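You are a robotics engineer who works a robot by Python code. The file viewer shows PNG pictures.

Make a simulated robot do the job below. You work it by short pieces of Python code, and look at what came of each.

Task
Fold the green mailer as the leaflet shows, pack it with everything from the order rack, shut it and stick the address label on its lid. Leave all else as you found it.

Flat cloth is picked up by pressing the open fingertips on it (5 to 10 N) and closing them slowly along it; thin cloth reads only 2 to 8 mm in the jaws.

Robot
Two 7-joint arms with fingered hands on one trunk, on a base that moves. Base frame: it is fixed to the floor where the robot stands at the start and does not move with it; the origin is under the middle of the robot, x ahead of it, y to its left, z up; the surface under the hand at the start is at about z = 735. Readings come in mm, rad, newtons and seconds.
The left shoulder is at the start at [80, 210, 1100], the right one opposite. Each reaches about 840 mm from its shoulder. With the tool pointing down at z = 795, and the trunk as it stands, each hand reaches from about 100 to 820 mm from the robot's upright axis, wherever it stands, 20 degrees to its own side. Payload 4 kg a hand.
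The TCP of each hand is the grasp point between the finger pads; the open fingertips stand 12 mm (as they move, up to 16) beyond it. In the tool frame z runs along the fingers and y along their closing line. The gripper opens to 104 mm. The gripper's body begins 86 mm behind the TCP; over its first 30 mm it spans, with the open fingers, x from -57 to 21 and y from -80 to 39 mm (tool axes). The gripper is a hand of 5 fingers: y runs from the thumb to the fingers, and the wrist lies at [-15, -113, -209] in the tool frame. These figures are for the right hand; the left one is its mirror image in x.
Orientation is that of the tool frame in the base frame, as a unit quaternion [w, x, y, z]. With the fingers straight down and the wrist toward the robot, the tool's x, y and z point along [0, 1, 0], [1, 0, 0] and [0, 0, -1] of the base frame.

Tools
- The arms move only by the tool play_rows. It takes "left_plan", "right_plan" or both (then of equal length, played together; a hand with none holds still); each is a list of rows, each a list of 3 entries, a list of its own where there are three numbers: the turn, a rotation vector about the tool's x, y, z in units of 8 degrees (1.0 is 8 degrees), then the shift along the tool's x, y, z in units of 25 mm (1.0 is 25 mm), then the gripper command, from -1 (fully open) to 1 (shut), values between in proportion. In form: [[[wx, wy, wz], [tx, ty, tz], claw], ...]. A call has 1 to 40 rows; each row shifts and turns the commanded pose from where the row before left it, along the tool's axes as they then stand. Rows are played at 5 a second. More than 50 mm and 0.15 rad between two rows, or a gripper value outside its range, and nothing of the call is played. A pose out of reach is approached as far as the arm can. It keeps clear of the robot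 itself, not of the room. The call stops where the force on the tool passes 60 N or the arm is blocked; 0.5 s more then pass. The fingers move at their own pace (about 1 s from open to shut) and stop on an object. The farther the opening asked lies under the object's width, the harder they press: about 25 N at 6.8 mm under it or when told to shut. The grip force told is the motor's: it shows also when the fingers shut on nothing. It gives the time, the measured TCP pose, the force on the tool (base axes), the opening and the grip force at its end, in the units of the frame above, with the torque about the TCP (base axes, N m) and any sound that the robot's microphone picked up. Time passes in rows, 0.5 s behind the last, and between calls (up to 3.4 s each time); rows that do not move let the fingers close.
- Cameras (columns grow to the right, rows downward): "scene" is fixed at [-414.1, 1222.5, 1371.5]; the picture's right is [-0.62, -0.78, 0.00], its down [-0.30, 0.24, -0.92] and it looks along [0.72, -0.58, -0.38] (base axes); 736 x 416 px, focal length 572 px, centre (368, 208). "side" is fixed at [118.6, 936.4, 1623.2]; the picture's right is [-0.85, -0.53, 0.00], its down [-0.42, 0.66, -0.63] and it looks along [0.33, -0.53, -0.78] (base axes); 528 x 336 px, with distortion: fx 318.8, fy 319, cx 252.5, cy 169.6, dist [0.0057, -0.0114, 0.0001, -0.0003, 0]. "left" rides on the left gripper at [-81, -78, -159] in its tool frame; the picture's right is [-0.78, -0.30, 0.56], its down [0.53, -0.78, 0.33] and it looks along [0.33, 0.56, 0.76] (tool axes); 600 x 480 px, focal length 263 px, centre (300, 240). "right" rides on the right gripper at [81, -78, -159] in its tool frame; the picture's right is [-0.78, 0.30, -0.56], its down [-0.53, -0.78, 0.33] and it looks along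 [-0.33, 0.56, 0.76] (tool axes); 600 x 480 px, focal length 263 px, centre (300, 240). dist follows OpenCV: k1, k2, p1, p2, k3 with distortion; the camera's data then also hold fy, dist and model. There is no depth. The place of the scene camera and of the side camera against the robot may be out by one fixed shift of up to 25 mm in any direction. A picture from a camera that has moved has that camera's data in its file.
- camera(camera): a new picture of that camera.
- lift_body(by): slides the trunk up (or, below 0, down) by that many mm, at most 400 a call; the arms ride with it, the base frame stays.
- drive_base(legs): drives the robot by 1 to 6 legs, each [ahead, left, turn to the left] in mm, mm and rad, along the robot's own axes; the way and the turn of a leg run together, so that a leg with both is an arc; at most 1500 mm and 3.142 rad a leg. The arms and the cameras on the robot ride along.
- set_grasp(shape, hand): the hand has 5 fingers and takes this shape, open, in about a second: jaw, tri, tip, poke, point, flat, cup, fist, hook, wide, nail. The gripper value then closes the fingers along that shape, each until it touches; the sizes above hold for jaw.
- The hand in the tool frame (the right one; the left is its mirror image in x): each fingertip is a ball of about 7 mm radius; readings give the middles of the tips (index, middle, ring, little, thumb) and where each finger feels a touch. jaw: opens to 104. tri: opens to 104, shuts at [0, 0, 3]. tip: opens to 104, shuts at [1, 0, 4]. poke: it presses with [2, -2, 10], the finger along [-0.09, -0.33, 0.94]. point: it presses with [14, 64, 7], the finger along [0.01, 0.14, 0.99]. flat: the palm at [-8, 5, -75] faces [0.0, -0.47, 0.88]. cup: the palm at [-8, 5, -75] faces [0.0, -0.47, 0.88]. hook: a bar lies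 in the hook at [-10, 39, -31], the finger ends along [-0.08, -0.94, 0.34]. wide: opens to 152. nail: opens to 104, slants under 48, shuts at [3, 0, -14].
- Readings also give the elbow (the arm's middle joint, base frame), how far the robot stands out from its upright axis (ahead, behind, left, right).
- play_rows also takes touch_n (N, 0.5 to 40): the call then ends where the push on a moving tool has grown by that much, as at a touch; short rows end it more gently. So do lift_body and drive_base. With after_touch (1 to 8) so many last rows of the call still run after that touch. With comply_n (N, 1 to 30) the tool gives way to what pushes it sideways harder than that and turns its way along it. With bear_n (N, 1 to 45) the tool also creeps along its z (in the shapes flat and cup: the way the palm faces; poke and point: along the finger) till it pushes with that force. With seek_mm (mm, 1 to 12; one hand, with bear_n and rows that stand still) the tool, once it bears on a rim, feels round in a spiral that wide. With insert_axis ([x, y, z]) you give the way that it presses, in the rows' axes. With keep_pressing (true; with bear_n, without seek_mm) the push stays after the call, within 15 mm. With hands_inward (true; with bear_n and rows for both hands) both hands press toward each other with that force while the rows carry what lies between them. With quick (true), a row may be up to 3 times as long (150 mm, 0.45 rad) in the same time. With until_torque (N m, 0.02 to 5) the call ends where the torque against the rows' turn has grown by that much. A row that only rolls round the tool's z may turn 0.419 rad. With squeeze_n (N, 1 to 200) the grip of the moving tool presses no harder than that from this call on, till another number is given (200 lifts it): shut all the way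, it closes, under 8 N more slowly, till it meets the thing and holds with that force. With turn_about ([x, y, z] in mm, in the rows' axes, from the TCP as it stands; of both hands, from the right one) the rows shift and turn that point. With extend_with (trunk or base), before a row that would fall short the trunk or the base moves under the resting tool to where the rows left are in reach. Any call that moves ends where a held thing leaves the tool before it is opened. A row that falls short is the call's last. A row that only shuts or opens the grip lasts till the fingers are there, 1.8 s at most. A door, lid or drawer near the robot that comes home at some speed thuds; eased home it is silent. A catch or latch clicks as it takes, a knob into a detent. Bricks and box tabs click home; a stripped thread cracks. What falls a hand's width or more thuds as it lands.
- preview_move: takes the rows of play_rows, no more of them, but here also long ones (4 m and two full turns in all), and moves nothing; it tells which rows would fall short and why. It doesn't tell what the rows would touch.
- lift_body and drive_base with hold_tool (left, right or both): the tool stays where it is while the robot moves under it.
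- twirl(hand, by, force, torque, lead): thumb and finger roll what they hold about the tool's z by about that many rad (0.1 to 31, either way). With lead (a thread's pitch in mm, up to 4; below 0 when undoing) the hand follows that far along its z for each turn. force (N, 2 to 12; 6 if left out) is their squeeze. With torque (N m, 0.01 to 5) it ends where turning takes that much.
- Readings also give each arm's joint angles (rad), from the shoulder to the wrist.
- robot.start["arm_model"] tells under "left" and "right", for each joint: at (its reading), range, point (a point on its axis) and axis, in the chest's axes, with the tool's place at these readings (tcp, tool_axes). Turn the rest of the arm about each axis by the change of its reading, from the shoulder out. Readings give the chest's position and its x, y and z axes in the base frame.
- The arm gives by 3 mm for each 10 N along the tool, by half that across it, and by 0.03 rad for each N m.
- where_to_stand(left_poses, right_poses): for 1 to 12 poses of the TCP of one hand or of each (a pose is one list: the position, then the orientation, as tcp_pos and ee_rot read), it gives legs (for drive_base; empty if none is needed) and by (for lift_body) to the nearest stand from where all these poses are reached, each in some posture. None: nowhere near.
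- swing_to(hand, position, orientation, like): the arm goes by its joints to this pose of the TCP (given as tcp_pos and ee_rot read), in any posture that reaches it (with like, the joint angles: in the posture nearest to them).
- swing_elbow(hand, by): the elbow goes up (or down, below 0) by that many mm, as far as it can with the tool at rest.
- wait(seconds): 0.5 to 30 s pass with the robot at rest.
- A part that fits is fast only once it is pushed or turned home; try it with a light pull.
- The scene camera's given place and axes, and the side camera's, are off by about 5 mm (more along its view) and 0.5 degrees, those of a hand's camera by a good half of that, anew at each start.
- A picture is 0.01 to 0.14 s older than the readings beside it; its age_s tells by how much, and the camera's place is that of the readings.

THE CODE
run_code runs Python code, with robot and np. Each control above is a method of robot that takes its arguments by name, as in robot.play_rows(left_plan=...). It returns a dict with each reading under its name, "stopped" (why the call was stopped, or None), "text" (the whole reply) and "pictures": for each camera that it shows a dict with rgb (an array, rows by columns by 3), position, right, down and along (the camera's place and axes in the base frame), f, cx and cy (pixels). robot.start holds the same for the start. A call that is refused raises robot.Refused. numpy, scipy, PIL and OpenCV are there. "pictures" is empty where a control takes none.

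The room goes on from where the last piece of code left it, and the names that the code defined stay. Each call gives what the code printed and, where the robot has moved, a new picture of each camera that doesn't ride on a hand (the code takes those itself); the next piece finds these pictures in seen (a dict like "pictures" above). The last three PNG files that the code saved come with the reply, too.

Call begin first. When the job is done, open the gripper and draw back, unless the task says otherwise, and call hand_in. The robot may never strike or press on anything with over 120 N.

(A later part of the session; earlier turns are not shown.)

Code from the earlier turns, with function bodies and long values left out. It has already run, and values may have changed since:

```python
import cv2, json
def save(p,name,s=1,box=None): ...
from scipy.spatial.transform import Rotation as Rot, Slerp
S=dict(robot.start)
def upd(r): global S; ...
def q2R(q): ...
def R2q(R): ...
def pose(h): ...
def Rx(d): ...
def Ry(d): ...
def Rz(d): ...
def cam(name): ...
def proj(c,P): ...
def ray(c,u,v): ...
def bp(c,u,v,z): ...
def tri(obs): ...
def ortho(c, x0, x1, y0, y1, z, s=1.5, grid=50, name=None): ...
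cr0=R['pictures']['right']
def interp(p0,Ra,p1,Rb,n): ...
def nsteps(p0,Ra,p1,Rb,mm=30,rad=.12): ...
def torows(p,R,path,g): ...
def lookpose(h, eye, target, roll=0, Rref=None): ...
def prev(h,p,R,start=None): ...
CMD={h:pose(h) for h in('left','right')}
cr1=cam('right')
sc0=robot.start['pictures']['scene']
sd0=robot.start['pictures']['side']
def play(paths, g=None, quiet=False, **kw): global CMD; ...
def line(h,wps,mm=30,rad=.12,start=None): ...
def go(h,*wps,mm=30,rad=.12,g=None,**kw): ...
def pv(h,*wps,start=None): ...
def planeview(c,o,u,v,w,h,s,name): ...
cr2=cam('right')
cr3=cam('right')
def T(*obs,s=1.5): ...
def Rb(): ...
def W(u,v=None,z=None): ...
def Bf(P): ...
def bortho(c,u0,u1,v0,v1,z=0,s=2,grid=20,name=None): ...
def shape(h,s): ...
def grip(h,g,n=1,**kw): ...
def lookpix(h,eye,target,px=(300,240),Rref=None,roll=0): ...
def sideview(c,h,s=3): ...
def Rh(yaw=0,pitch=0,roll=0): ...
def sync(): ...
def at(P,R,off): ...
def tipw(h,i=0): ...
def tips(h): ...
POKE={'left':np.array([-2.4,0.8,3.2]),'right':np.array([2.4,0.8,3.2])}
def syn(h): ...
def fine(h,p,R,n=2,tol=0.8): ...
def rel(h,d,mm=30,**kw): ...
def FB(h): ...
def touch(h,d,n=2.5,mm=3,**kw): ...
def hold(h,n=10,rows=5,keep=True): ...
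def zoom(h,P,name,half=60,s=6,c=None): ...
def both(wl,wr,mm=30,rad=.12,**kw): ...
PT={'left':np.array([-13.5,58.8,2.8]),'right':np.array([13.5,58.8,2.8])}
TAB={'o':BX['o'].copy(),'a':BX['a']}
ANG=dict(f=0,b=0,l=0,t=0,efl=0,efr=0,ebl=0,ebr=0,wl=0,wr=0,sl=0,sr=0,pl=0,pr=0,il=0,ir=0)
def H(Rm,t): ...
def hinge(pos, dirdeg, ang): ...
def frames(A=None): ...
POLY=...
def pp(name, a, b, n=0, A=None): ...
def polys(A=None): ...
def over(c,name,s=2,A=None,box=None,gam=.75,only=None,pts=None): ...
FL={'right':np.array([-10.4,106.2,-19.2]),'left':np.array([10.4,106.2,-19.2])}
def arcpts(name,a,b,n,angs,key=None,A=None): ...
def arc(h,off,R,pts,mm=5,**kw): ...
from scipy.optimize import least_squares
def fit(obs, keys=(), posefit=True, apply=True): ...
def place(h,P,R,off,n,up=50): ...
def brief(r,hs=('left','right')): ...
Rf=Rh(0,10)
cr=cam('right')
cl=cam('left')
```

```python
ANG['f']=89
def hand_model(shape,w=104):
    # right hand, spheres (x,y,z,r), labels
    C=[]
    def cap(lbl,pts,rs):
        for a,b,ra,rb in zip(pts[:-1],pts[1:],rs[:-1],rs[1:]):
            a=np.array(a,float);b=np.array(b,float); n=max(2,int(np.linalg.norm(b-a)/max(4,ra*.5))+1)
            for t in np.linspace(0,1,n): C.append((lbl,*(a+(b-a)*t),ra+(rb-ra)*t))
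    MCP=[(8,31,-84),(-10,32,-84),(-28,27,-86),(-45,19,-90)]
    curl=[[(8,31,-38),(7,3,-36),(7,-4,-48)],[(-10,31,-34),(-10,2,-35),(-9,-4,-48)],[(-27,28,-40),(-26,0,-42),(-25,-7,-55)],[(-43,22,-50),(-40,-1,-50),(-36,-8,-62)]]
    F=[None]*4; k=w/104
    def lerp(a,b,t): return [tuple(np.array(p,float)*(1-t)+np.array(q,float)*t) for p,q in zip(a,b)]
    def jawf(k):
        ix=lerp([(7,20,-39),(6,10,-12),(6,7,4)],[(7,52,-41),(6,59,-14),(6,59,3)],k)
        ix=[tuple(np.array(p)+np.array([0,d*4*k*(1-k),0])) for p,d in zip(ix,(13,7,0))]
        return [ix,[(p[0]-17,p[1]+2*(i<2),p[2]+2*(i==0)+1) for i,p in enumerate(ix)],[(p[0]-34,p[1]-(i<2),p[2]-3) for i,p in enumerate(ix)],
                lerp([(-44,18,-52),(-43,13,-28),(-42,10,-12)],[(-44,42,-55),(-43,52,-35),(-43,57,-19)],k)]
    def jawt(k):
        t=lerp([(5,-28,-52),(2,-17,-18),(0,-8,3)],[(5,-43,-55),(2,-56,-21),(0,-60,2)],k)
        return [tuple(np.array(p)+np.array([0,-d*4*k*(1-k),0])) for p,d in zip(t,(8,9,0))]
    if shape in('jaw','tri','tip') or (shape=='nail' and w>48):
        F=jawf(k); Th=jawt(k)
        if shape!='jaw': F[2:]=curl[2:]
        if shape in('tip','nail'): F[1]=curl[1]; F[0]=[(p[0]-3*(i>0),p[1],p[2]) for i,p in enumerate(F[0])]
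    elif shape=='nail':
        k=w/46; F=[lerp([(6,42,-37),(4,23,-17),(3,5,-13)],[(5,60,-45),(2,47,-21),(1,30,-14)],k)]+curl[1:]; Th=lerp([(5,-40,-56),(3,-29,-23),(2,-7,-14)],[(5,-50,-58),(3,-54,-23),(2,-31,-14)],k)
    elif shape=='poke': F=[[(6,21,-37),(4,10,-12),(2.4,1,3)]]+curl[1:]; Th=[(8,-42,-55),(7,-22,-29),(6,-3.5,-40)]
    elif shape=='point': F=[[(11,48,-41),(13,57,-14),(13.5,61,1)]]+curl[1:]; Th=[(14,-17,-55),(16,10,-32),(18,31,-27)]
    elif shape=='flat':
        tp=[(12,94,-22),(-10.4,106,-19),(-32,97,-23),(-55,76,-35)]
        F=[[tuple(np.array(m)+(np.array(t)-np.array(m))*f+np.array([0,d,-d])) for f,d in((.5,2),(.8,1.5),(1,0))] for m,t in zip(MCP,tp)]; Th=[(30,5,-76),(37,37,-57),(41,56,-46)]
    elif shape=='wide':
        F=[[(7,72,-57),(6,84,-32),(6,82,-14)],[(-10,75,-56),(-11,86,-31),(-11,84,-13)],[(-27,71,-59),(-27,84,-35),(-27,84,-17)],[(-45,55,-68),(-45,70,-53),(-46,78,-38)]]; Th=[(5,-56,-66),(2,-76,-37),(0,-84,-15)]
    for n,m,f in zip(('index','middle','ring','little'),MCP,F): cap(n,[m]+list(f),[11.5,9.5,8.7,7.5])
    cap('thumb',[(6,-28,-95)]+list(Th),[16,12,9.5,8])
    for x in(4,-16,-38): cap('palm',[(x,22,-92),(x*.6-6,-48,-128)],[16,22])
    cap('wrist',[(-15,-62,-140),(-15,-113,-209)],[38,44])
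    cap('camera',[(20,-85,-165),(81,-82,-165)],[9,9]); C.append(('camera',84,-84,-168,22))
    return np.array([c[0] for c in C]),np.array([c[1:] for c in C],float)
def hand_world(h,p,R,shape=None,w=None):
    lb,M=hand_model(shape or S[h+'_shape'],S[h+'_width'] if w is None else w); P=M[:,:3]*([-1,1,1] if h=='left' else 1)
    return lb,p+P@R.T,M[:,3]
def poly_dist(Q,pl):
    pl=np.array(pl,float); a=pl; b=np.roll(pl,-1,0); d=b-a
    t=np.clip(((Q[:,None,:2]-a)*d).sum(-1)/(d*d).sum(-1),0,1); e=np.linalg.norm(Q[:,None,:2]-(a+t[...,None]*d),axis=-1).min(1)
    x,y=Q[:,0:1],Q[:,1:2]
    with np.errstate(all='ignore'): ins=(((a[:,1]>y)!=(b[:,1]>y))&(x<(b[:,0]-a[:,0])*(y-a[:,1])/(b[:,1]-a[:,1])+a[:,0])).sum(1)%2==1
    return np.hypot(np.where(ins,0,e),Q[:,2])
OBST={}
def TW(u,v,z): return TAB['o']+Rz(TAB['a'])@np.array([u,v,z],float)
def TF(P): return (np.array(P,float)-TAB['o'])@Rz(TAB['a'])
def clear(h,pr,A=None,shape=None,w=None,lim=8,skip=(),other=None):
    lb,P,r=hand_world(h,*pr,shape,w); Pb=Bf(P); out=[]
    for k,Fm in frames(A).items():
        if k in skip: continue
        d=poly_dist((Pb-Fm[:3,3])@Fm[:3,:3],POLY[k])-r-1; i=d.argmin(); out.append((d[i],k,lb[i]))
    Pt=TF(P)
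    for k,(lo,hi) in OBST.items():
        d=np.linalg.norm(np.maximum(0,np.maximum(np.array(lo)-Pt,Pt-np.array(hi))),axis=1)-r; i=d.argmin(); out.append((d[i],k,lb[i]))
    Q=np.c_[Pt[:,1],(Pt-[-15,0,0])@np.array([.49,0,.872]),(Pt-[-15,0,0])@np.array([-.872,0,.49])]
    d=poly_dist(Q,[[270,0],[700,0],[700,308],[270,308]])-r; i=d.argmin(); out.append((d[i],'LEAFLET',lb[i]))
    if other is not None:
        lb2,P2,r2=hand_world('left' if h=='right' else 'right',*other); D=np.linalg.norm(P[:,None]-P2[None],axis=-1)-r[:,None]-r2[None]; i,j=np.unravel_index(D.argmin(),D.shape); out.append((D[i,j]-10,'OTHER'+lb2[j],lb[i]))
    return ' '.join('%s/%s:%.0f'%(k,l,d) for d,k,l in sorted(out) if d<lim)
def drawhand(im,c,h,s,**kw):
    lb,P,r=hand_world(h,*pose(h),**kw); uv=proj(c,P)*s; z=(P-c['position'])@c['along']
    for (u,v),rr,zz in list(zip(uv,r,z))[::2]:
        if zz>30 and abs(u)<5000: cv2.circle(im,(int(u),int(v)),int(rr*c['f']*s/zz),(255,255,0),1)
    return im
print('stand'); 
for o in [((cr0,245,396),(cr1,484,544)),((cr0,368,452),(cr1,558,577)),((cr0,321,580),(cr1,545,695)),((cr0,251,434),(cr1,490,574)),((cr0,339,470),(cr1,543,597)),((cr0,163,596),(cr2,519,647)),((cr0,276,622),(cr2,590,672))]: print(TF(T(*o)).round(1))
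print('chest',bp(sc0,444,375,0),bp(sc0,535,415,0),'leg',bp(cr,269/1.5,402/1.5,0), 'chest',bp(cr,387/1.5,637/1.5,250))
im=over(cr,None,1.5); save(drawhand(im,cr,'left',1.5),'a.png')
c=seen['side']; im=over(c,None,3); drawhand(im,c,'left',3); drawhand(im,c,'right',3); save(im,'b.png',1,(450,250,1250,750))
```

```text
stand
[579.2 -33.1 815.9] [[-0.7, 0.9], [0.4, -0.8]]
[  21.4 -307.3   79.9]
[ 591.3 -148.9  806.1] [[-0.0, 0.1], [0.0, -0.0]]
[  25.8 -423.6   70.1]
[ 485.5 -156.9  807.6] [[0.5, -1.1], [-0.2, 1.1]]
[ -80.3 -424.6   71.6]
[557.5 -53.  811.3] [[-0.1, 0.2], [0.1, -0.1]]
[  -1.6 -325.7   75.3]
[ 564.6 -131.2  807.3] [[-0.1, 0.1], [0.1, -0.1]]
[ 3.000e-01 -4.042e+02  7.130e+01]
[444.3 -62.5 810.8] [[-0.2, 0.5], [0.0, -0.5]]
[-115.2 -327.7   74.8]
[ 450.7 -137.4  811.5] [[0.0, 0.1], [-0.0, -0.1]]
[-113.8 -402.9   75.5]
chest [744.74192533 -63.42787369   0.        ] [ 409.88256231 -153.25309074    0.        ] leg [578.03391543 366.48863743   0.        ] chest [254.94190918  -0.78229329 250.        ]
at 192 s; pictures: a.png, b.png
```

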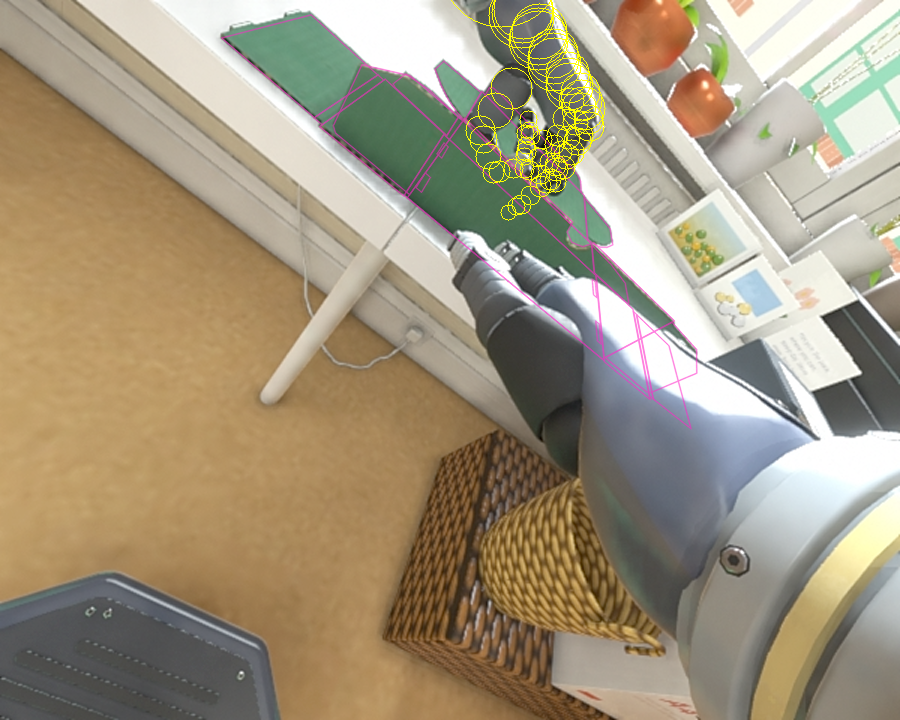

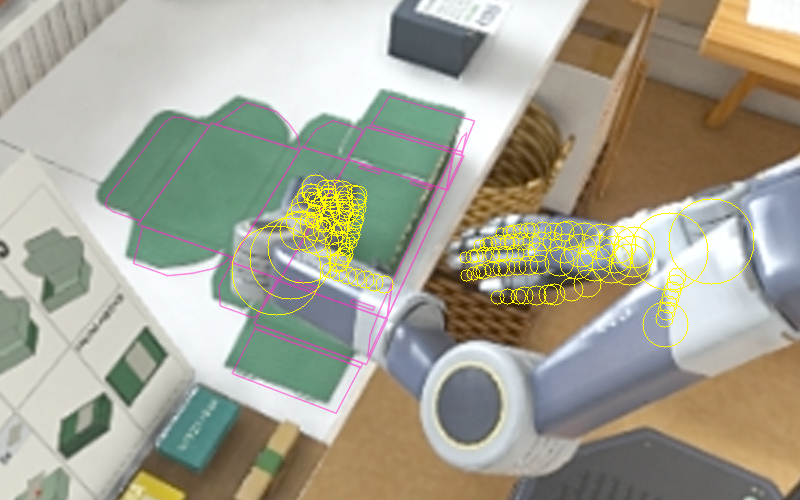

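```python
print('chest top corner',T((cr,387,637),(cr3,267,610)))
OBST={'STAND':([-84,-426,0],[26,-305,76]),'LABEL':([-116,-405,70],[0,-325,78]),'TABLE':([-176,-900,-30],[430,1200,-1]),'RACK':([-180,278,0],[-20,720,40]),'CARDS':([150,-560,0],[420,-270,130])}
im=np.array(sc0['rgb']); save(im,'a.png',5,(310,180,510,290)); save(sd0,'b.png',6,(155,95,315,220))
```

```text
[ 304. -112.   32.] [[-0.2, -0.6], [0.2, 0.6]]
chest top corner [ 303.9501386  -112.00636609   31.98586128]
at 192 s; pictures: a.png, b.png
```

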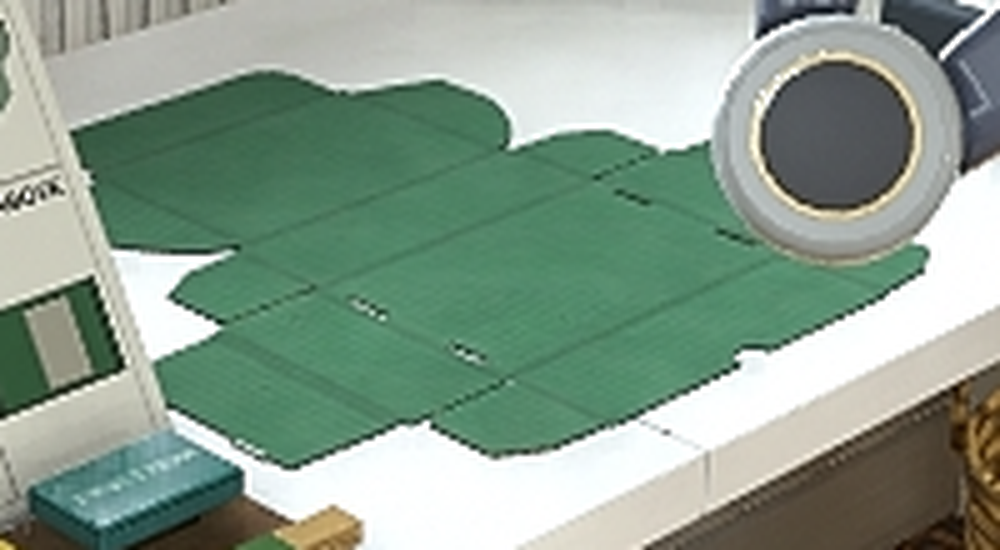

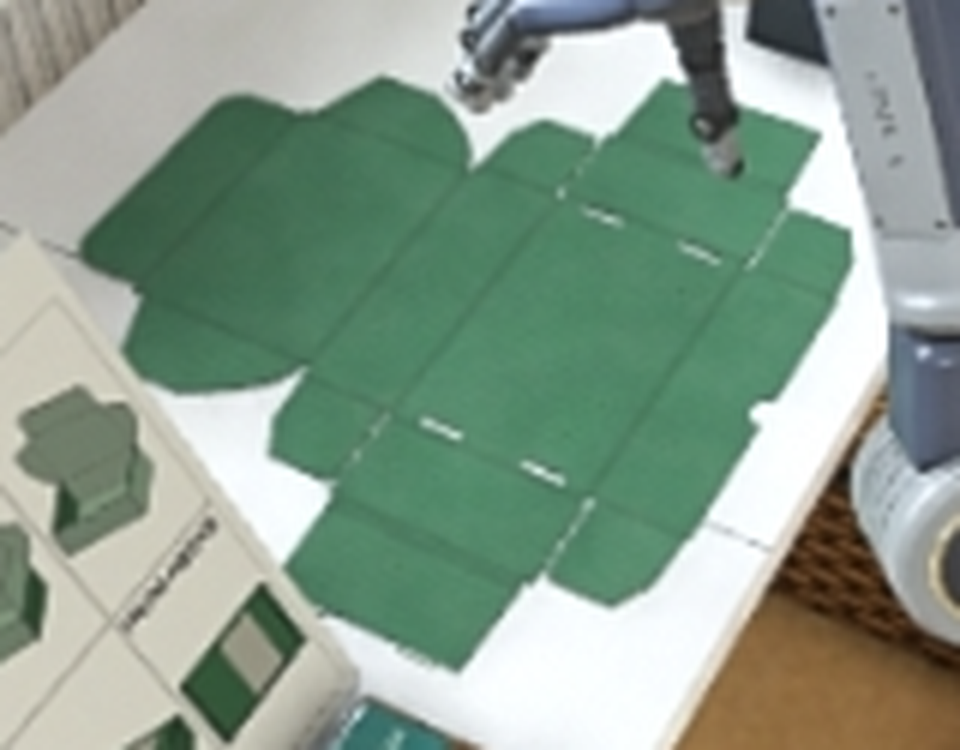

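```python
def calib(c,obs,org,s):
    def mk(x):
        d=dict(c); Rm=Rot.from_rotvec(np.radians(x[3:])).as_matrix(); d['position']=c['position']+x[:3]
        for k in('right','down','along'): d[k]=Rm@c[k]
        return d
    def res(x):
        d=mk(x); return np.r_[np.concatenate([proj(d,TW(*P,2))-(np.array(uv)/s+org) for P,uv in obs])/.4,x[:3]/18,x[3:]/.5]
    r=least_squares(res,np.zeros(6)); print(r.x.round(2),np.abs(r.fun[:-6]).max()*.4); d=mk(r.x); return {k:d[k] for k in('position','right','down','along')}
FIX={'scene':calib(sc0,[((35,101.5),(368,309)),((-35,101.5),(467,353)),((35,-101.5),(633,197)),((-35,-101.5),(735,236)),((-61,243),(293,467)),((-113.7,167.3),(496,457)),((113.7,167.3),(168,296)),((235.7,-153),(440,81)),((-113.7,-167.3),(928,250))],(310,180),5),
 'side':calib(sd0,[((35,101.5),(441,429)),((-35,101.5),(543,473)),((35,-101.5),(602,215)),((-35,-101.5),(699,253)),((-61,243),(458,670)),((61,243),(285,567)),((-61,-243),(821,133)),((61,-243),(668,80)),((-113.7,167.3),(612,605)),((-113.7,-167.3),(851,232)),((235.7,-153),(383,77)),((235.7,153),(124,350))],(155,95),6)}
def cam(name):
    c=dict(robot.camera(camera=name)['pictures'][name]); c.update(FIX.get(name,{})); return c
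def fixedview(name,which='side',half=(95,70),s=5,ov=True,A=None,ctr=None):
    c=cam(which); u,v=proj(c,W(40,0,40) if ctr is None else ctr); box=(max(0,u-half[0]),max(0,v-half[1]),u+half[0],v+half[1])
    over(c,name,s,A,box,only=None if ov else []); return c
# phase A: flat right hand under the lid
for yaw in(85,100):
    Ra=Rh(yaw,22)
    print('yaw',yaw)
    for th in(15,25,35,45,55,65,75):
        A={'b':th}; P=pp('l',45,-75,-12,A); pr=at(W(P),Ra,FL['right']); print(th,P.round(0),clear('right',pr,A,lim=10))
```

```text
[-7.09  4.23 -5.44 -0.13 -0.   -0.29] 0.5332986973305083
[-3.66 15.72 13.65 -0.07  0.88  0.16] 1.4937027072882358
yaw 85
15 [176. -75.  18.] wr/little:-10 l/index:-8 STAND/camera:-8 ebr/thumb:-0 CARDS/wrist:1 LABEL/camera:10 TABLE/index:10
25 [171. -75.  37.] wr/ring:-10 l/index:-9 CARDS/wrist:6 STAND/camera:7 ebr/thumb:8
35 [164. -75.  54.] wr/ring:-11 l/index:-8
45 [153. -75.  70.] wr/middle:-10 l/middle:-6
55 [140. -75.  84.] wr/middle:-10 l/middle:-5
65 [124. -75.  96.] wr/middle:-10 l/middle:-4
75 [107. -75. 104.] wr/middle:-11 l/middle:-2
yaw 100
15 [176. -75.  18.] CARDS/wrist:-44 wr/ring:-10 l/middle:-7 ebr/thumb:3 TABLE/index:10
25 [171. -75.  37.] CARDS/wrist:-43 wr/ring:-11 l/index:-7 ebr/thumb:9
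35 [164. -75.  54.] CARDS/wrist:-41 wr/middle:-11 l/index:-8
45 [153. -75.  70.] CARDS/wrist:-28 wr/middle:-10 l/index:-8
55 [140. -75.  84.] CARDS/wrist:-11 wr/middle:-5 l/index:-5
65 [124. -75.  96.] wr/index:-7 l/index:-4 CARDS/wrist:8
75 [107. -75. 104.] wr/index:-11 l/index:-3
at 192 s; pictures: none, as the robot has not moved
```

```python
del OBST['CARDS']
_clear=clear
def clear(h,pr,A=None,shape=None,w=None,lim=8,**kw):
    s=_clear(h,pr,A,shape,w,lim,**kw); lb,P,r=hand_world(h,*pr,shape,w); Pt=TF(P)
    d=np.hypot(np.maximum(0,(650-(Pt[:,0]-Pt[:,1]))/1.414),np.maximum(0,Pt[:,2]-140))-r
    return s+(' CARDS:%.0f'%d.min() if d.min()<lim+10 else '')
def PQ(pr): return [float(x) for x in pr[0]]+R2q(pr[1])
Ra=Rh(95,20)
print(clear('right',at(W(180,-85,14),Ra,FL['right']),{'b':20},lim=15))
print(clear('right',at(W(180,-185,14),Ra,FL['right']),{'b':20},lim=15))
for yaw,pit in((105,25),(115,25),(125,25)):
    print('B',yaw)
    for th in(40,60,75,90,110,131):
        A={'b':th,'l':-5 if th<90 else 5}; P=pp('b',52,-75,-9,A); pr=at(W(P),Rh(yaw,pit),PT['right']); print('  ',th,P.round(0),clear('right',pr,A,'point',lim=6))
for yaw,pit,u in((0,10,-22),(-20,10,-22),(-30,15,-25),(-45,15,-25),(-60,20,-30)):
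    print('hold',yaw,clear('left',at(W(u,-50,9),Rh(yaw,pit),PT['left']),{'b':131,'l':6},'point',lim=20), '|poke',clear('left',at(W(u,-50,9),Rh(yaw,pit+10),POKE['left']),{'b':131,'l':6},'poke',lim=20))
rp=[PQ(at(W(180,-85,14),Ra,FL['right'])),PQ(at(W(180,-185,14),Ra,FL['right'])),PQ(at(W(107,-85,104),Ra,FL['right'])),PQ(at(W(110,-75,30),Rh(115,25),PT['right'])),PQ(at(W(40,-75,45),Rh(115,25),PT['right']))]
lp=[PQ((W(-67,40,40),Rh(0,0))),PQ((W(-40,40,180),Rh(0,-10))),PQ(at(W(-22,-50,9),Rh(-20,10),PT['left'])),PQ(at(W(-15,-50,9),Rh(-88,20),POKE['left']))]
print(robot.where_to_stand(left_poses=lp,right_poses=rp)['text'])
```

```text
wr/middle:-10 ebr/thumb:1 TABLE/index:6 STAND/camera:7 l/middle:9
TABLE/index:6 STAND/camera:15 CARDS:-11
B 105
   40 [112. -75.  28.] wr/palm:-16 l/index:-10 b/index:-7 ebr/thumb:-3
   60 [100. -75.  42.] wr/palm:-16 l/index:-6 b/index:-2 ebr/thumb:1
   75 [ 89. -75.  49.] wr/index:-2 l/index:1 b/index:1 ebr/thumb:5
   90 [ 76. -75.  53.] b/index:2 l/index:4
   110 [ 57. -75.  53.] b/index:1
   131 [ 39. -75.  46.] b/index:0
B 115
   40 [112. -75.  28.] wr/palm:-15 l/index:-10 b/index:-5 ebr/thumb:3
   60 [100. -75.  42.] wr/index:-11 l/index:-3 b/index:0
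   75 [ 89. -75.  49.] b/index:3 l/index:3 wr/index:4
   90 [ 76. -75.  53.] b/index:2
   110 [ 57. -75.  53.] b/index:2
   131 [ 39. -75.  46.] b/index:1
B 125
   40 [112. -75.  28.] wr/palm:-17 l/index:-10 b/index:-3
   60 [100. -75.  42.] wr/index:-3 l/index:-1 b/index:2
   75 [ 89. -75.  49.] b/index:3 l/index:5
   90 [ 76. -75.  53.] b/index:3
   110 [ 57. -75.  53.] b/index:2
   131 [ 39. -75.  46.] b/index:1
hold 0 f/ring:-11 base/index:-1 TABLE/index:2 |poke l/palm:-16 f/thumb:-10 base/index:-0 TABLE/index:3 t/palm:8
hold -20 f/middle:-10 base/index:-1 TABLE/index:2 l/palm:7 |poke l/palm:-18 f/thumb:-10 base/index:-0 TABLE/index:3 t/palm:5 b/ring:17
hold -30 f/ring:-9 base/index:-2 TABLE/index:1 l/palm:9 |poke l/palm:-17 f/thumb:-11 base/index:-0 TABLE/index:3 t/palm:11 b/ring:20
hold -45 f/thumb:-9 l/palm:-5 base/index:-2 TABLE/index:1 t/wrist:8 wl/wrist:18 |poke l/palm:-17 f/thumb:-10 t/wrist:-3 base/index:-0 TABLE/index:3 b/little:15 wl/wrist:19
hold -60 f/thumb:-10 l/palm:-10 base/index:-2 efl/wrist:1 wl/wrist:1 TABLE/index:1 t/wrist:8 |poke l/palm:-19 f/thumb:-14 t/wrist:-8 wl/wrist:-7 base/index:-0 TABLE/index:3 efl/wrist:14 b/little:14
legs: [[225.0, -75.0, 0.0], [0.0, 0.0, 0.524]]
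by: -200.0
at 192 s; pictures: scene, side
```

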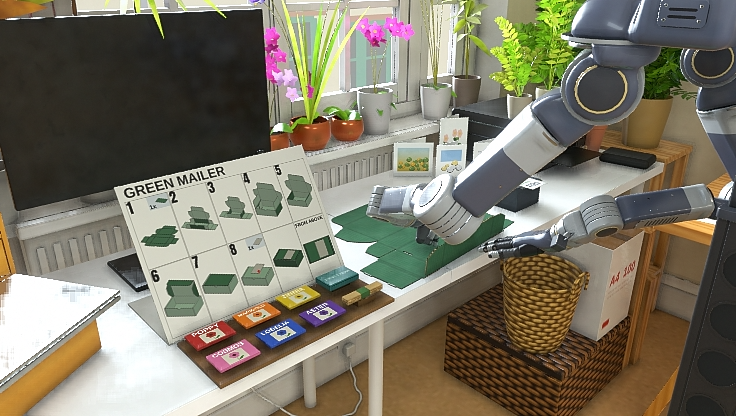

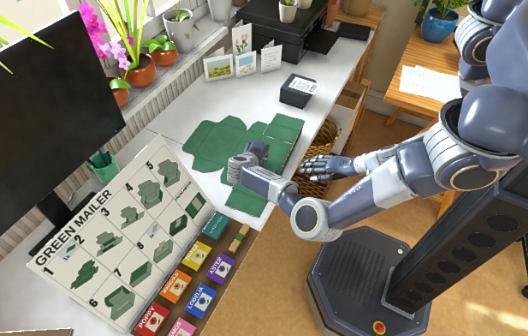

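```python
JT={'left':np.array([10.8,59,4.]),'right':np.array([-10.8,59,4.])}  # middle fingertip, jaw open
for u,pit in((-33,0),(-33,6),(-25,6),(10,6)):
    print('hold',u,pit,clear('left',at(W(u,-50,9),Rh(0,pit),JT['left']),{'b':131,'l':6},'jaw',104,lim=20))
Ra=Rh(80,20)
for P in([195,-85,30],[195,-180,30]): print(P,clear('right',at(W(P),Ra,FL['right']),{'b':22},lim=15))
for th in(30,45,60,75,90,100):
    A={'b':th,'l':15}; P=pp('l',55,-85,-10,A); pr=at(W(P),Ra,FL['right']); print(th,P.round(0),clear('right',pr,A,lim=10))
for yaw,pit in((95,30),(100,35)):
    for th in(50,60,75,90,110,131):
        A={'b':th,'l':-5 if th<90 else 5}; P=pp('b',55,-88,-9,A); pr=at(W(P),Rh(yaw,pit),PT['right']); print('  ',yaw,th,P.round(0),clear('right',pr,A,'point',lim=6))
rp=[PQ(at(W(195,-85,30),Ra,FL['right'])),PQ(at(W(195,-180,30),Ra,FL['right'])),PQ(at(W(80,-85,120),Ra,FL['right'])),PQ(at(W(105,-88,42),Rh(100,30),PT['right'])),PQ(at(W(40,-88,45),Rh(100,30),PT['right']))]
lp=[PQ((W(-67,40,40),Rh(0,0))),PQ((W(-40,40,190),Rh(0,-5))),PQ(at(W(-33,-50,9),Rh(0,5),JT['left']))]
print(robot.where_to_stand(left_poses=lp,right_poses=rp)['text'])
print(robot.where_to_stand(right_poses=rp[:3])['text'])
print(robot.where_to_stand(right_poses=rp[3:])['text'])
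```

```text
hold -33 0 base/middle:-0 TABLE/middle:2 f/little:5 l/palm:7 t/wrist:9
hold -33 6 f/little:-2 base/middle:-0 TABLE/middle:2 l/palm:17
hold -25 6 base/middle:-0 TABLE/middle:2 f/little:4 l/palm:11 t/palm:18
hold 10 6 l/palm:-12 t/wrist:-5 base/middle:-0 TABLE/thumb:-0 b/middle:12 f/thumb:12 wr/palm:17
[195, -85, 30] wr/ring:-10 l/index:-1 ebr/thumb:9 STAND/camera:10
[195, -180, 30] STAND/camera:7 LABEL/camera:9
30 [169. -85.  65.] wr/ring:-10 l/middle:-6
45 [149. -85.  90.] wr/middle:-10 l/middle:-5
60 [123. -85. 108.] wr/middle:-10 l/middle:-4
75 [ 94. -85. 119.] wr/middle:-11 l/middle:-2
90 [ 62. -85. 122.] wr/middle:-6 l/middle:0
100 [ 41. -85. 119.] wr/index:-5 l/middle:2
   95 50 [109. -88.  37.] wr/index:-10 b/index:-6 ebr/index:-5 l/index:-3
   95 60 [102. -88.  44.] wr/index:-10 b/index:-4 ebr/thumb:-3 l/index:-2
   95 75 [ 90. -88.  52.] wr/index:-7 ebr/thumb:-2 b/index:-0 l/index:0
   95 90 [ 76. -88.  56.] ebr/thumb:0 b/index:2 l/index:2 wr/index:3
   95 110 [ 56. -88.  56.] b/index:1 ebr/thumb:3 l/index:5
   95 131 [ 37. -88.  48.] b/index:0 ebr/thumb:2
   100 50 [109. -88.  37.] wr/index:-10 STAND/camera:-8 b/index:-4 ebr/index:-3 l/index:-2
   100 60 [102. -88.  44.] wr/index:-8 b/index:-2 ebr/index:-1 STAND/camera:-1 l/index:-0
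   100 75 [ 90. -88.  52.] wr/index:-0 b/index:1 l/index:2 ebr/index:2
   100 90 [ 76. -88.  56.] b/index:2 ebr/index:4 l/index:4 wr/index:5
   100 110 [ 56. -88.  56.] b/index:1 ebr/thumb:5 l/index:6
   100 131 [ 37. -88.  48.] STAND/wrist:-3 b/index:0 ebr/thumb:3 LABEL/camera:3
legs: [[225.0, 0.0, 0.0]]
by: -200.0
legs: [[225.0, -75.0, 0.0]]
by: -200.0
legs: [[225.0, 0.0, 0.0]]
by: -200.0
at 192 s; pictures: scene, side
```

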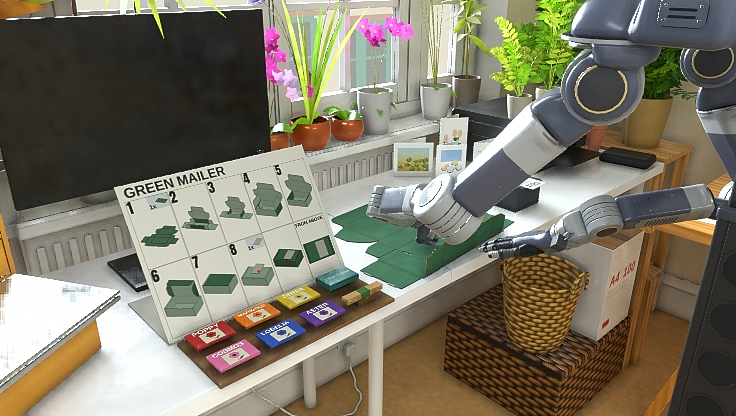

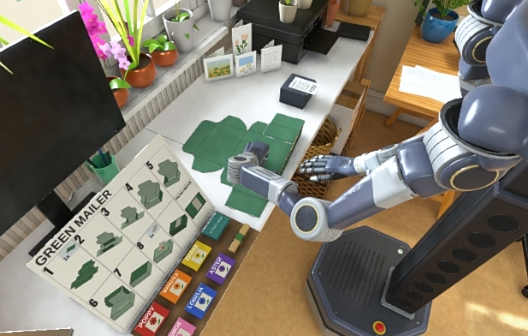

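```python
sync(); rel('left',[0,0,110],quiet=True); 
go('right',at(W(-150,-100,160),Rf,FL['right']),quiet=True)
shape('left','jaw')
both([(W(-60,130,170),Rh(-20,0))],[at(W(-40,-170,180),Rh(20,10),FL['right'])],quiet=True)
r=upd(robot.drive_base(legs=[[180,-35,0],[0,0,0.18]],hold_tool='both')); sync(); brief(r); print(S['robot x, y, heading'])
r=upd(robot.lift_body(by=-70,hold_tool='both')); sync(); brief(r); tips('left'); tips('right'); print(S['chest position'])
Ra=Rh(80,20)
pv('right',at(W(195,-180,130),Ra,FL['right']),at(W(195,-180,30),Ra,FL['right']),at(W(195,-85,30),Ra,FL['right']),at(W(150,-85,90),Ra,FL['right']),at(W(62,-85,122),Ra,FL['right']))
pv('left',(W(-67,40,120),Rh(0,0)),(W(-67,40,40),Rh(0,0)),(W(-40,40,190),Rh(0,-5)),(W(-67,40,40),Rh(0,0)),at(W(0,-50,9),Rh(0,0),JT['left']),at(W(-30,-50,9),Rh(0,3),JT['left']))
```

```text
t=202 stop= | left F=[-0.2, -0.2, 0.1] w=98.6 ff=0.2 | right F=[0.3, -0.9, 0.0] w=0.0 ff=0.2
  | cut short: leg 1
[78.9, 220.5, 0.062]
t=203 stop= | left F=[-0.0, -0.3, -0.6] w=98.6 ff=0.1 | right F=[-0.1, -0.4, 0.0] w=0.0 ff=0.1
  | left hand out of reach, approached as far as the arm can: row 1
left tips B: [[-18.3, 102.7, 158.8], [-12.5, 119.1, 158.3], [-5.1, 134.4, 162.7], [-5.7, 150.5, 180.7], [-129.2, 149.0, 162.1]] elbow [117.7, 666.7, 1015.8] q [1.567, 0.848, -2.258, 2.506, 0.173, -1.381, 0.801]
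right tips B: [[-59.7, -151.5, 186.2], [-43.0, -169.5, 179.7], [-43.6, -193.8, 183.1], [-58.2, -222.6, 190.7], [-110.8, -140.6, 198.6]] elbow [-67.8, -118.0, 1081.5] q [-0.461, -1.093, 0.459, 2.485, 0.705, -0.668, -0.41]
[83.3, 218.2, 1206.4]
14 right hand would fall short: row 8, 9 (row 8: joint 4 at its end (1 is at the shoulder); short by 40.0 mm and 0.0 rad; another posture of the arm reaches the last pose; with extend_with the robot looks for a place from which the rows are in reach)
13 every row is in reach
at 203 s; pictures: scene, side
```

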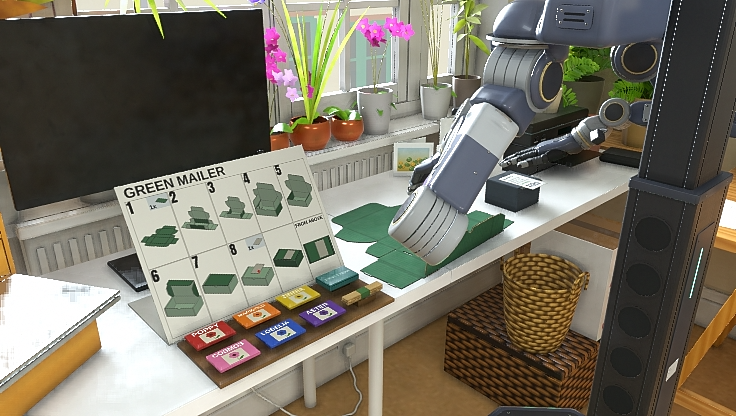

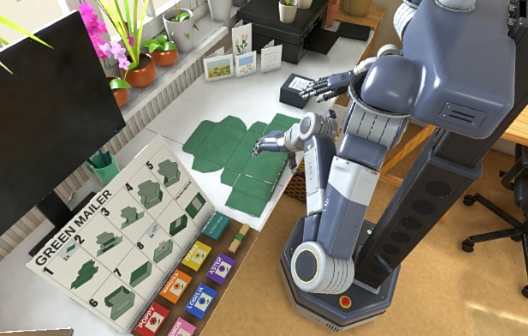

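```python
AM=robot.start['arm_model']
def fk(h,q,pts=False):
    m=AM[h]; Rm=np.eye(3); t=np.zeros(3); P=[]
    for i in range(7):
        pt=np.array(m['point'][i]); ax=np.array(m['axis'][i]); P.append(Rm@pt+t)
        Ri=Rot.from_rotvec(ax/np.linalg.norm(ax)*(q[i]-m['at'][i])).as_matrix()
        t=Rm@(pt-Ri@pt)+t; Rm=Rm@Ri
    return Rm@np.array(m['tcp'])+t, Rm@np.array(m['tool_axes']).T, np.array(P)
def chest(st=None):
    if st is None: return np.array(S['chest position']),np.array(S['chest axes']).T
    return np.array([st[0]+3,st[1],st[3]]),Rz(np.degrees(st[2]))
for h in('left','right'):
    c,Rc=chest(); p,R,P=fk(h,S[h+'_joint angles']); print(h,(c+Rc@p-pose(h)[0]).round(1),(c+Rc@P[3]-S[h+'_elbow']).round(1),np.round(Rot.from_matrix((Rc@R).T@pose(h)[1]).as_rotvec(),3))
def ik(h,pr,st=None,q0=None,ez=None):
    c,Rc=chest(st); pt=Rc.T@(pr[0]-c); Rt_=Rc.T@pr[1]; rg=np.array(AM[h]['range']); rg=rg+[[-.01,.01]]
    q0=np.clip(np.array(S[h+'_joint angles'] if q0 is None else q0,float),rg[:,0]+.02,rg[:,1]-.02)
    def res(q):
        p,R,P=fk(h,q); return np.r_[p-pt,Rot.from_matrix(R.T@Rt_).as_rotvec()*200,(q-q0)*.5,0 if ez is None else .05*(P[3][2]+c[2]-ez)]
    r=least_squares(res,q0,bounds=(rg[:,0],rg[:,1]),max_nfev=60); p,R,P=fk(h,r.x)
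    return r.x,np.linalg.norm(r.fun[:6]),c+P@Rc.T
def survey(h,prs,st=None,ez=None):
    q=None
    for pr in prs:
        q,e,P=ik(h,pr,st,q,ez); print('  ',h,'err %.0f'%e,'q',q.round(2),'elbow',P[3].round(0),'sw %.0f'%np.linalg.norm(P[5]-P[1]))
RP=[at(W(195,-180,30),Ra,FL['right']),at(W(195,-85,30),Ra,FL['right']),at(W(62,-85,122),Ra,FL['right']),at(W(105,-88,42),Rh(105,28),PT['right']),at(W(40,-88,45),Rh(105,25),PT['right'])]
LP=[(W(-67,40,40),Rh(-10,0)),(W(-40,40,190),Rh(-10,0)),at(W(-30,-50,9),Rh(-10,3),JT['left'])]
for st in([79,220,.06,1130],[60,190,.35,1130],[40,170,.5,1120]):
    print(st); survey('right',RP,st,1000); survey('left',LP,st,1000)
```

```text
left [-0.5 -0.8  0.7] [ 0.7 -3.1  2.3] [ 0.002 -0.002 -0.001]
right [-2.7 -2.   1.2] [-0.9  0.8  2.3] [ 0.004  0.002 -0.002]
[79, 220, 0.06, 1130]
   right err 98 q [-1.88 -0.85  1.57  1.23  1.95 -1.   -1.77] elbow [ 234. -203.  931.] sw 468
   right err 103 q [-1.88 -0.66  1.57  1.37  1.75 -0.91 -1.64] elbow [ 220. -165.  893.] sw 439
   right err 13 q [-1.88 -0.91  1.56  1.58  1.88 -1.18 -1.35] elbow [ 239. -215.  947.] sw 394
   right err 131 q [-1.88 -0.7   1.57  1.42  1.87 -1.17 -1.81] elbow [ 223. -174.  901.] sw 428
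   right err 88 q [-1.88 -0.72  1.57  1.47  1.82 -1.3  -1.75] elbow [ 224. -178.  904.] sw 419
   left err 0 q [ 0.53  1.08 -2.15  2.23  0.21 -1.63  1.81] elbow [361. 598. 999.] sw 228
   left err 0 q [ 0.42  1.18 -1.37  2.36  0.71 -2.02  1.48] elbow [ 383.  577. 1015.] sw 193
   left err 0 q [-0.    1.09 -2.06  1.96  0.32 -1.72  2.1 ] elbow [ 415.  466. 1000.] sw 300
[60, 190, 0.35, 1130]
   right err 29 q [-1.88 -1.01  1.57  0.9   2.16 -1.2  -1.83] elbow [ 347. -195.  969.] sw 522
   right err 36 q [-1.88 -0.89  1.57  1.14  2.01 -1.02 -1.65] elbow [ 335. -178.  941.] sw 484
   right err 0 q [-1.56 -1.11  1.35  1.65  2.08 -1.04 -1.4 ] elbow [ 279. -244. 1000.] sw 377
   right err 66 q [-1.88 -0.92  1.57  1.2   2.11 -1.28 -1.84] elbow [ 338. -182.  947.] sw 472
   right err 24 q [-1.88 -0.91  1.56  1.26  2.03 -1.39 -1.76] elbow [ 337. -182.  946.] sw 462
   left err 0 q [ 0.4   1.09 -1.97  2.06  0.32 -1.41  1.5 ] elbow [248. 610. 999.] sw 274
   left err 0 q [ 0.26  1.14 -1.29  2.13  0.67 -1.82  1.15] elbow [ 275.  582. 1000.] sw 255
   left err 0 q [-0.06  1.09 -1.98  1.86  0.29 -1.5   1.81] elbow [ 317.  507. 1000.] sw 326
[40, 170, 0.5, 1120]
   right err 4 q [-1.88 -1.08  1.54  0.7   2.29 -1.33 -1.89] elbow [ 389. -176.  979.] sw 550
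   right err 8 q [-1.88 -1.    1.55  0.98  2.16 -1.1  -1.69] elbow [ 380. -167.  957.] sw 511
   right err 0 q [-1.39 -1.15  1.34  1.68  2.11 -1.03 -1.4 ] elbow [ 280. -245. 1000.] sw 370
   right err 38 q [-1.88 -1.01  1.57  1.05  2.22 -1.36 -1.86] elbow [ 382. -168.  961.] sw 499
   right err 0 q [-1.88 -1.14  1.33  1.14  2.39 -1.34 -1.87] elbow [ 397. -182. 1000.] sw 484
   left err 0 q [ 1.26 -1.14 -1.29  1.94 -0.61 -1.01 -0.82] elbow [ 42. 117. 998.] sw 305
   left err 0 q [ 1.49 -1.16 -1.93  1.97 -0.9  -1.52 -0.61] elbow [104. 134. 994.] sw 298
   left err 0 q [ 1.   -1.14 -1.23  1.8  -0.75 -0.72 -0.48] elbow [ -27.  117. 1000.] sw 343
at 203 s; pictures: none, as the robot has not moved
```

```python
QN={'right':[0.2,0.9,0.9,1.2,0.8,-1.3,-1.5],'left':[0.7,0.8,-1.3,1.6,0.5,-1.3,0.5]}
def survey(h,prs,st=None,ez=None,q0=None):
    q=QN[h] if q0 is None else q0; out=[]
    for pr in prs:
        q,e,P=ik(h,pr,st,q,ez); out.append(q); print('  ',h,'err %.0f'%e,'q',q.round(2),'elbow',P[3].round(0),'sw %.0f'%np.linalg.norm(P[5]-P[1]))
    return out
for st in([79,220,.06,1130],[70,200,.3,1130],[70,200,.3,1170]):
    print(st); survey('right',RP,st,1000); survey('left',LP,st,1000)
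```

```text
[79, 220, 0.06, 1130]
   right err 0 q [ 0.27  1.11  1.53  0.22 -0.55 -1.65 -2.17] elbow [438. -21. 996.] sw 592
   right err 0 q [-0.13  1.11  1.73  0.62 -0.56 -1.67 -2.21] elbow [ 433.   84. 1000.] sw 560
   right err 0 q [-0.43  1.4   2.02  1.52 -0.95 -2.02 -2.65] elbow [ 425.  170. 1088.] sw 407
   right err 0 q [-0.    1.13  1.57  0.26 -0.57 -1.89 -2.26] elbow [ 441.   51. 1002.] sw 590
   right err 0 q [-0.3   1.24  1.96  0.9  -1.   -2.02 -2.61] elbow [ 433.  132. 1040.] sw 523
   left err 0 q [ 0.53  1.08 -2.15  2.23  0.21 -1.63  1.81] elbow [361. 598. 999.] sw 228
   left err 0 q [ 0.42  1.18 -1.37  2.36  0.71 -2.02  1.48] elbow [ 383.  577. 1015.] sw 193
   left err 0 q [-0.    1.09 -2.06  1.96  0.32 -1.72  2.1 ] elbow [ 415.  466. 1000.] sw 300
[70, 200, 0.3, 1130]
   right err 0 q [ 0.33  1.1   1.69  0.59 -0.65 -1.8  -2.33] elbow [479.  32. 997.] sw 563
   right err 0 q [-0.    1.1   1.8   0.86 -0.58 -1.78 -2.32] elbow [ 461.  120. 1000.] sw 528
   right err 0 q [-0.19  1.44  2.09  1.65 -1.06 -2.02 -2.81] elbow [ 465.  176. 1102.] sw 377
   right err 0 q [ 0.05  1.15  1.8   0.64 -0.78 -2.02 -2.45] elbow [ 472.  108. 1012.] sw 557
   right err 0 q [-0.12  1.29  2.08  1.1  -1.15 -2.02 -2.77] elbow [ 468.  155. 1057.] sw 491
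   left err 0 q [ 0.41  1.09 -2.01  2.11  0.29 -1.47  1.58] elbow [279. 611. 999.] sw 262
   left err 0 q [ 0.27  1.14 -1.31  2.19  0.66 -1.88  1.23] elbow [ 303.  583. 1000.] sw 239
   left err 0 q [-0.08  1.09 -1.99  1.89  0.3  -1.56  1.88] elbow [ 344.  500. 1000.] sw 320
[70, 200, 0.3, 1170]
   right err 0 q [ 0.45  0.97  1.32  0.37 -0.3  -1.71 -2.25] elbow [454.   3. 997.] sw 582
   right err 0 q [ 0.06  0.96  1.61  0.71 -0.37 -1.71 -2.27] elbow [ 444.  100. 1000.] sw 549
   right err 0 q [-0.2   1.29  2.08  1.57 -0.91 -2.02 -2.78] elbow [ 456.  176. 1098.] sw 396
   right err 0 q [ 0.15  0.99  1.4   0.45 -0.35 -1.96 -2.35] elbow [ 451.   79. 1002.] sw 576
   right err 0 q [-0.11  1.13  1.96  0.97 -0.94 -2.02 -2.71] elbow [ 453.  148. 1049.] sw 512
   left err 0 q [ 0.49  0.93 -2.08  2.02  0.14 -1.4   1.5 ] elbow [246. 610. 999.] sw 286
   left err 0 q [ 0.32  0.97 -1.42  2.18  0.48 -1.81  1.16] elbow [ 274.  582. 1000.] sw 242
   left err 0 q [-0.02  0.93 -2.02  1.79  0.15 -1.5   1.82] elbow [ 317.  507. 1000.] sw 344
at 203 s; pictures: none, as the robot has not moved
```

```python
QO=[1.0,0.9,-1.4,1.0,1.9,-1.0,-1.7]
for st in([79,220,.06,1130],[70,200,.3,1130],[70,190,.35,1150]):
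    print(st); survey('right',RP,st,1030,QO)
```

```text
[79, 220, 0.06, 1130]
   right err 0 q [ 0.5   1.16 -2.    0.22  2.87 -1.45 -2.08] elbow [ 416. -121. 1017.] sw 592
   right err 0 q [ 0.53  1.2  -2.02  0.61  2.86 -1.12 -1.96] elbow [ 416. -130. 1030.] sw 560
   right err 0 q [ 1.15  1.22 -1.83  1.52  2.26 -0.97 -1.49] elbow [ 287. -245. 1031.] sw 407
   right err 0 q [ 0.28  1.18 -1.97  0.26  2.87 -1.66 -2.15] elbow [ 441.  -64. 1023.] sw 590
   right err 0 q [ 0.64  1.21 -1.9   0.9   2.6  -1.37 -2.  ] elbow [ 398. -157. 1030.] sw 523
[70, 200, 0.3, 1130]
   right err 0 q [ 0.97  1.2  -2.01  0.59  2.77 -1.29 -2.05] elbow [ 420. -167. 1028.] sw 563
   right err 0 q [ 0.93  1.2  -2.01  0.86  2.75 -1.01 -1.93] elbow [ 427. -161. 1030.] sw 528
   right err 0 q [ 1.51  1.21 -1.88  1.65  2.22 -0.95 -1.48] elbow [ 290. -251. 1030.] sw 377
   right err 0 q [ 0.74  1.2  -1.95  0.64  2.76 -1.48 -2.1 ] elbow [ 457. -115. 1029.] sw 557
   right err 0 q [ 1.02  1.21 -1.94  1.1   2.55 -1.29 -1.97] elbow [ 410. -179. 1030.] sw 491
[70, 190, 0.35, 1150]
   right err 0 q [ 1.03  1.13 -1.93  0.57  2.67 -1.29 -2.05] elbow [ 420. -168. 1028.] sw 564
   right err 0 q [ 0.99  1.13 -1.97  0.85  2.67 -1.01 -1.93] elbow [ 427. -162. 1030.] sw 531
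   right err 0 q [ 1.59  1.14 -1.9   1.65  2.14 -0.96 -1.49] elbow [ 289. -249. 1030.] sw 378
   right err 0 q [ 0.79  1.14 -1.88  0.63  2.66 -1.47 -2.11] elbow [ 458. -117. 1029.] sw 558
   right err 0 q [ 1.08  1.14 -1.91  1.08  2.47 -1.28 -1.97] elbow [ 410. -179. 1030.] sw 493
at 203 s; pictures: none, as the robot has not moved
```

```python
sync()
both([(W(20,60,200),Rh(-20,20))],[at(W(80,-200,230),Rh(20,10),FL['right'])],quiet=True)
r=upd(robot.drive_base(legs=[[-10,-20,0],[0,0,0.24]])); sync(); brief(r); print(S['robot x, y, heading'])
r=upd(robot.lift_body(by=1130-S['chest position'][2])); sync(); brief(r); tips('left'); tips('right'); print(S['chest position'])
pr=at(W(150,-180,150),Rh(70,15),FL['right']); q,e,P=ik('right',pr,None,QO,1050); print(q.round(2),e,P[3])
def swing(h,pr,like=None):
    kw={} if like is None else {'like':[float(x) for x in like]}
    r=upd(robot.swing_to(hand=h,position=[float(x) for x in pr[0]],orientation=R2q(pr[1]),**kw)); sync(); brief(r,[h]); tips(h); return r
swing('right',pr,q)
pv('right',at(W(195,-180,130),Ra,FL['right']),at(W(195,-180,30),Ra,FL['right']),at(W(195,-85,30),Ra,FL['right']),at(W(150,-85,90),Ra,FL['right']),at(W(62,-85,122),Ra,FL['right']))
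pv('left',(W(-67,40,120),Rh(0,0)),(W(-67,40,40),Rh(0,0)),(W(-40,40,190),Rh(0,0)),(W(-67,40,40),Rh(0,0)),at(W(0,-50,9),Rh(0,0),JT['left']),at(W(-30,-50,9),Rh(0,3),JT['left']))
```

```text
t=207 stop= | left F=[0.2, 0.3, 0.3] w=98.6 ff=0.0 | right F=[0.3, 0.2, 0.0] w=0.0 ff=0.1
[73.2, 197.5, 0.308]
t=209 stop= | left F=[-1.1, 0.5, 0.1] w=98.6 ff=0.0 | right F=[0.2, -0.5, -0.4] w=0.0 ff=0.1
left tips B: [[42.7, 126.2, 144.8], [44.7, 143.4, 144.1], [46.6, 160.2, 148.6], [36.3, 176.5, 163.3], [-69.8, 143.6, 106.3]] elbow [56.2, 603.0, 891.8] q [1.326, 0.611, -2.077, 2.358, -0.133, -1.244, 0.796]
right tips B: [[87.1, -88.2, 164.1], [107.8, -101.6, 157.7], [113.1, -125.3, 161.3], [105.9, -156.8, 168.8], [34.9, -90.1, 176.3]] elbow [180.9, -38.5, 838.3] q [-1.079, -0.218, 1.381, 2.318, 0.674, -1.52, -0.424]
[76.1, 199.5, 1130.1]
[ 1.48  1.29 -1.68  1.43  2.2  -1.1  -1.37] 0.0013286367307627472 [ 306.15989347 -252.95987274 1049.69678091]
t=215 stop= | right F=[0.2, 0.6, 0.1] w=0.0 ff=0.0
right tips B: [[125.6, -181.3, 156.3], [150.4, -179.5, 150.7], [168.4, -195.9, 153.3], [180.8, -226.3, 158.6], [84.0, -214.1, 164.7]] elbow [304.8, -253.6, 1053.5] q [1.491, 1.312, -1.696, 1.445, 2.225, -1.089, -1.379]
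10 every row is in reach
13 every row is in reach
at 215 s; pictures: scene, side
```

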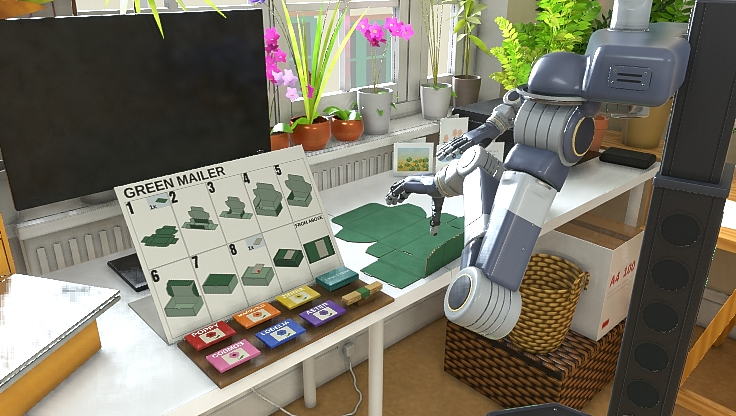

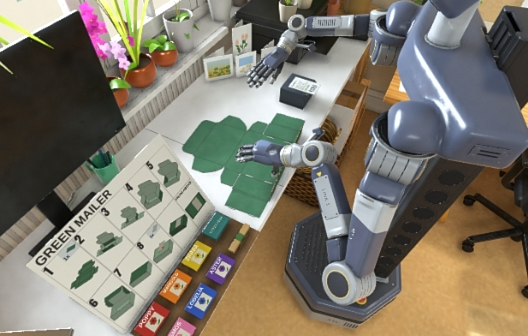

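```python
r=upd(robot.swing_elbow(hand='left',by=80)); sync()
shape('left','tri')
go('left',(W(-67,25,120),Rh(0,0)),g=0.1,quiet=True)
cl=cam('left'); over(cl,'a.png',1.5)
fine('left',W(-67,25,80),Rh(0,0))
go('left',W(-67,25,43),mm=10,quiet=True); tips('left')
go('right',at(W(195,-185,130),Ra,FL['right']),at(W(195,-185,60),Ra,FL['right']),quiet=True); tips('right')
cr=cam('right'); over(cr,'b.png',1.5)
```

```text
left tips B: [[-38.9, 18.2, 39.5], [-39.5, 34.7, 39.7], [-77.0, 50.1, 98.8], [-78.4, 61.5, 105.3], [-101.3, 25.2, 40.5]] elbow [212.0, 553.9, 886.3] q [0.4, 0.618, -1.775, 2.063, -0.023, -1.737, 1.321]
right tips B: [[170.0, -192.2, 62.4], [194.2, -185.8, 57.7], [214.8, -199.0, 59.6], [232.2, -227.1, 63.1], [134.6, -232.2, 67.0]] elbow [388.9, -184.3, 998.8] q [1.098, 1.112, -1.604, 0.735, 2.302, -1.349, -1.861]
at 224 s; pictures: scene, side, a.png, b.png
```

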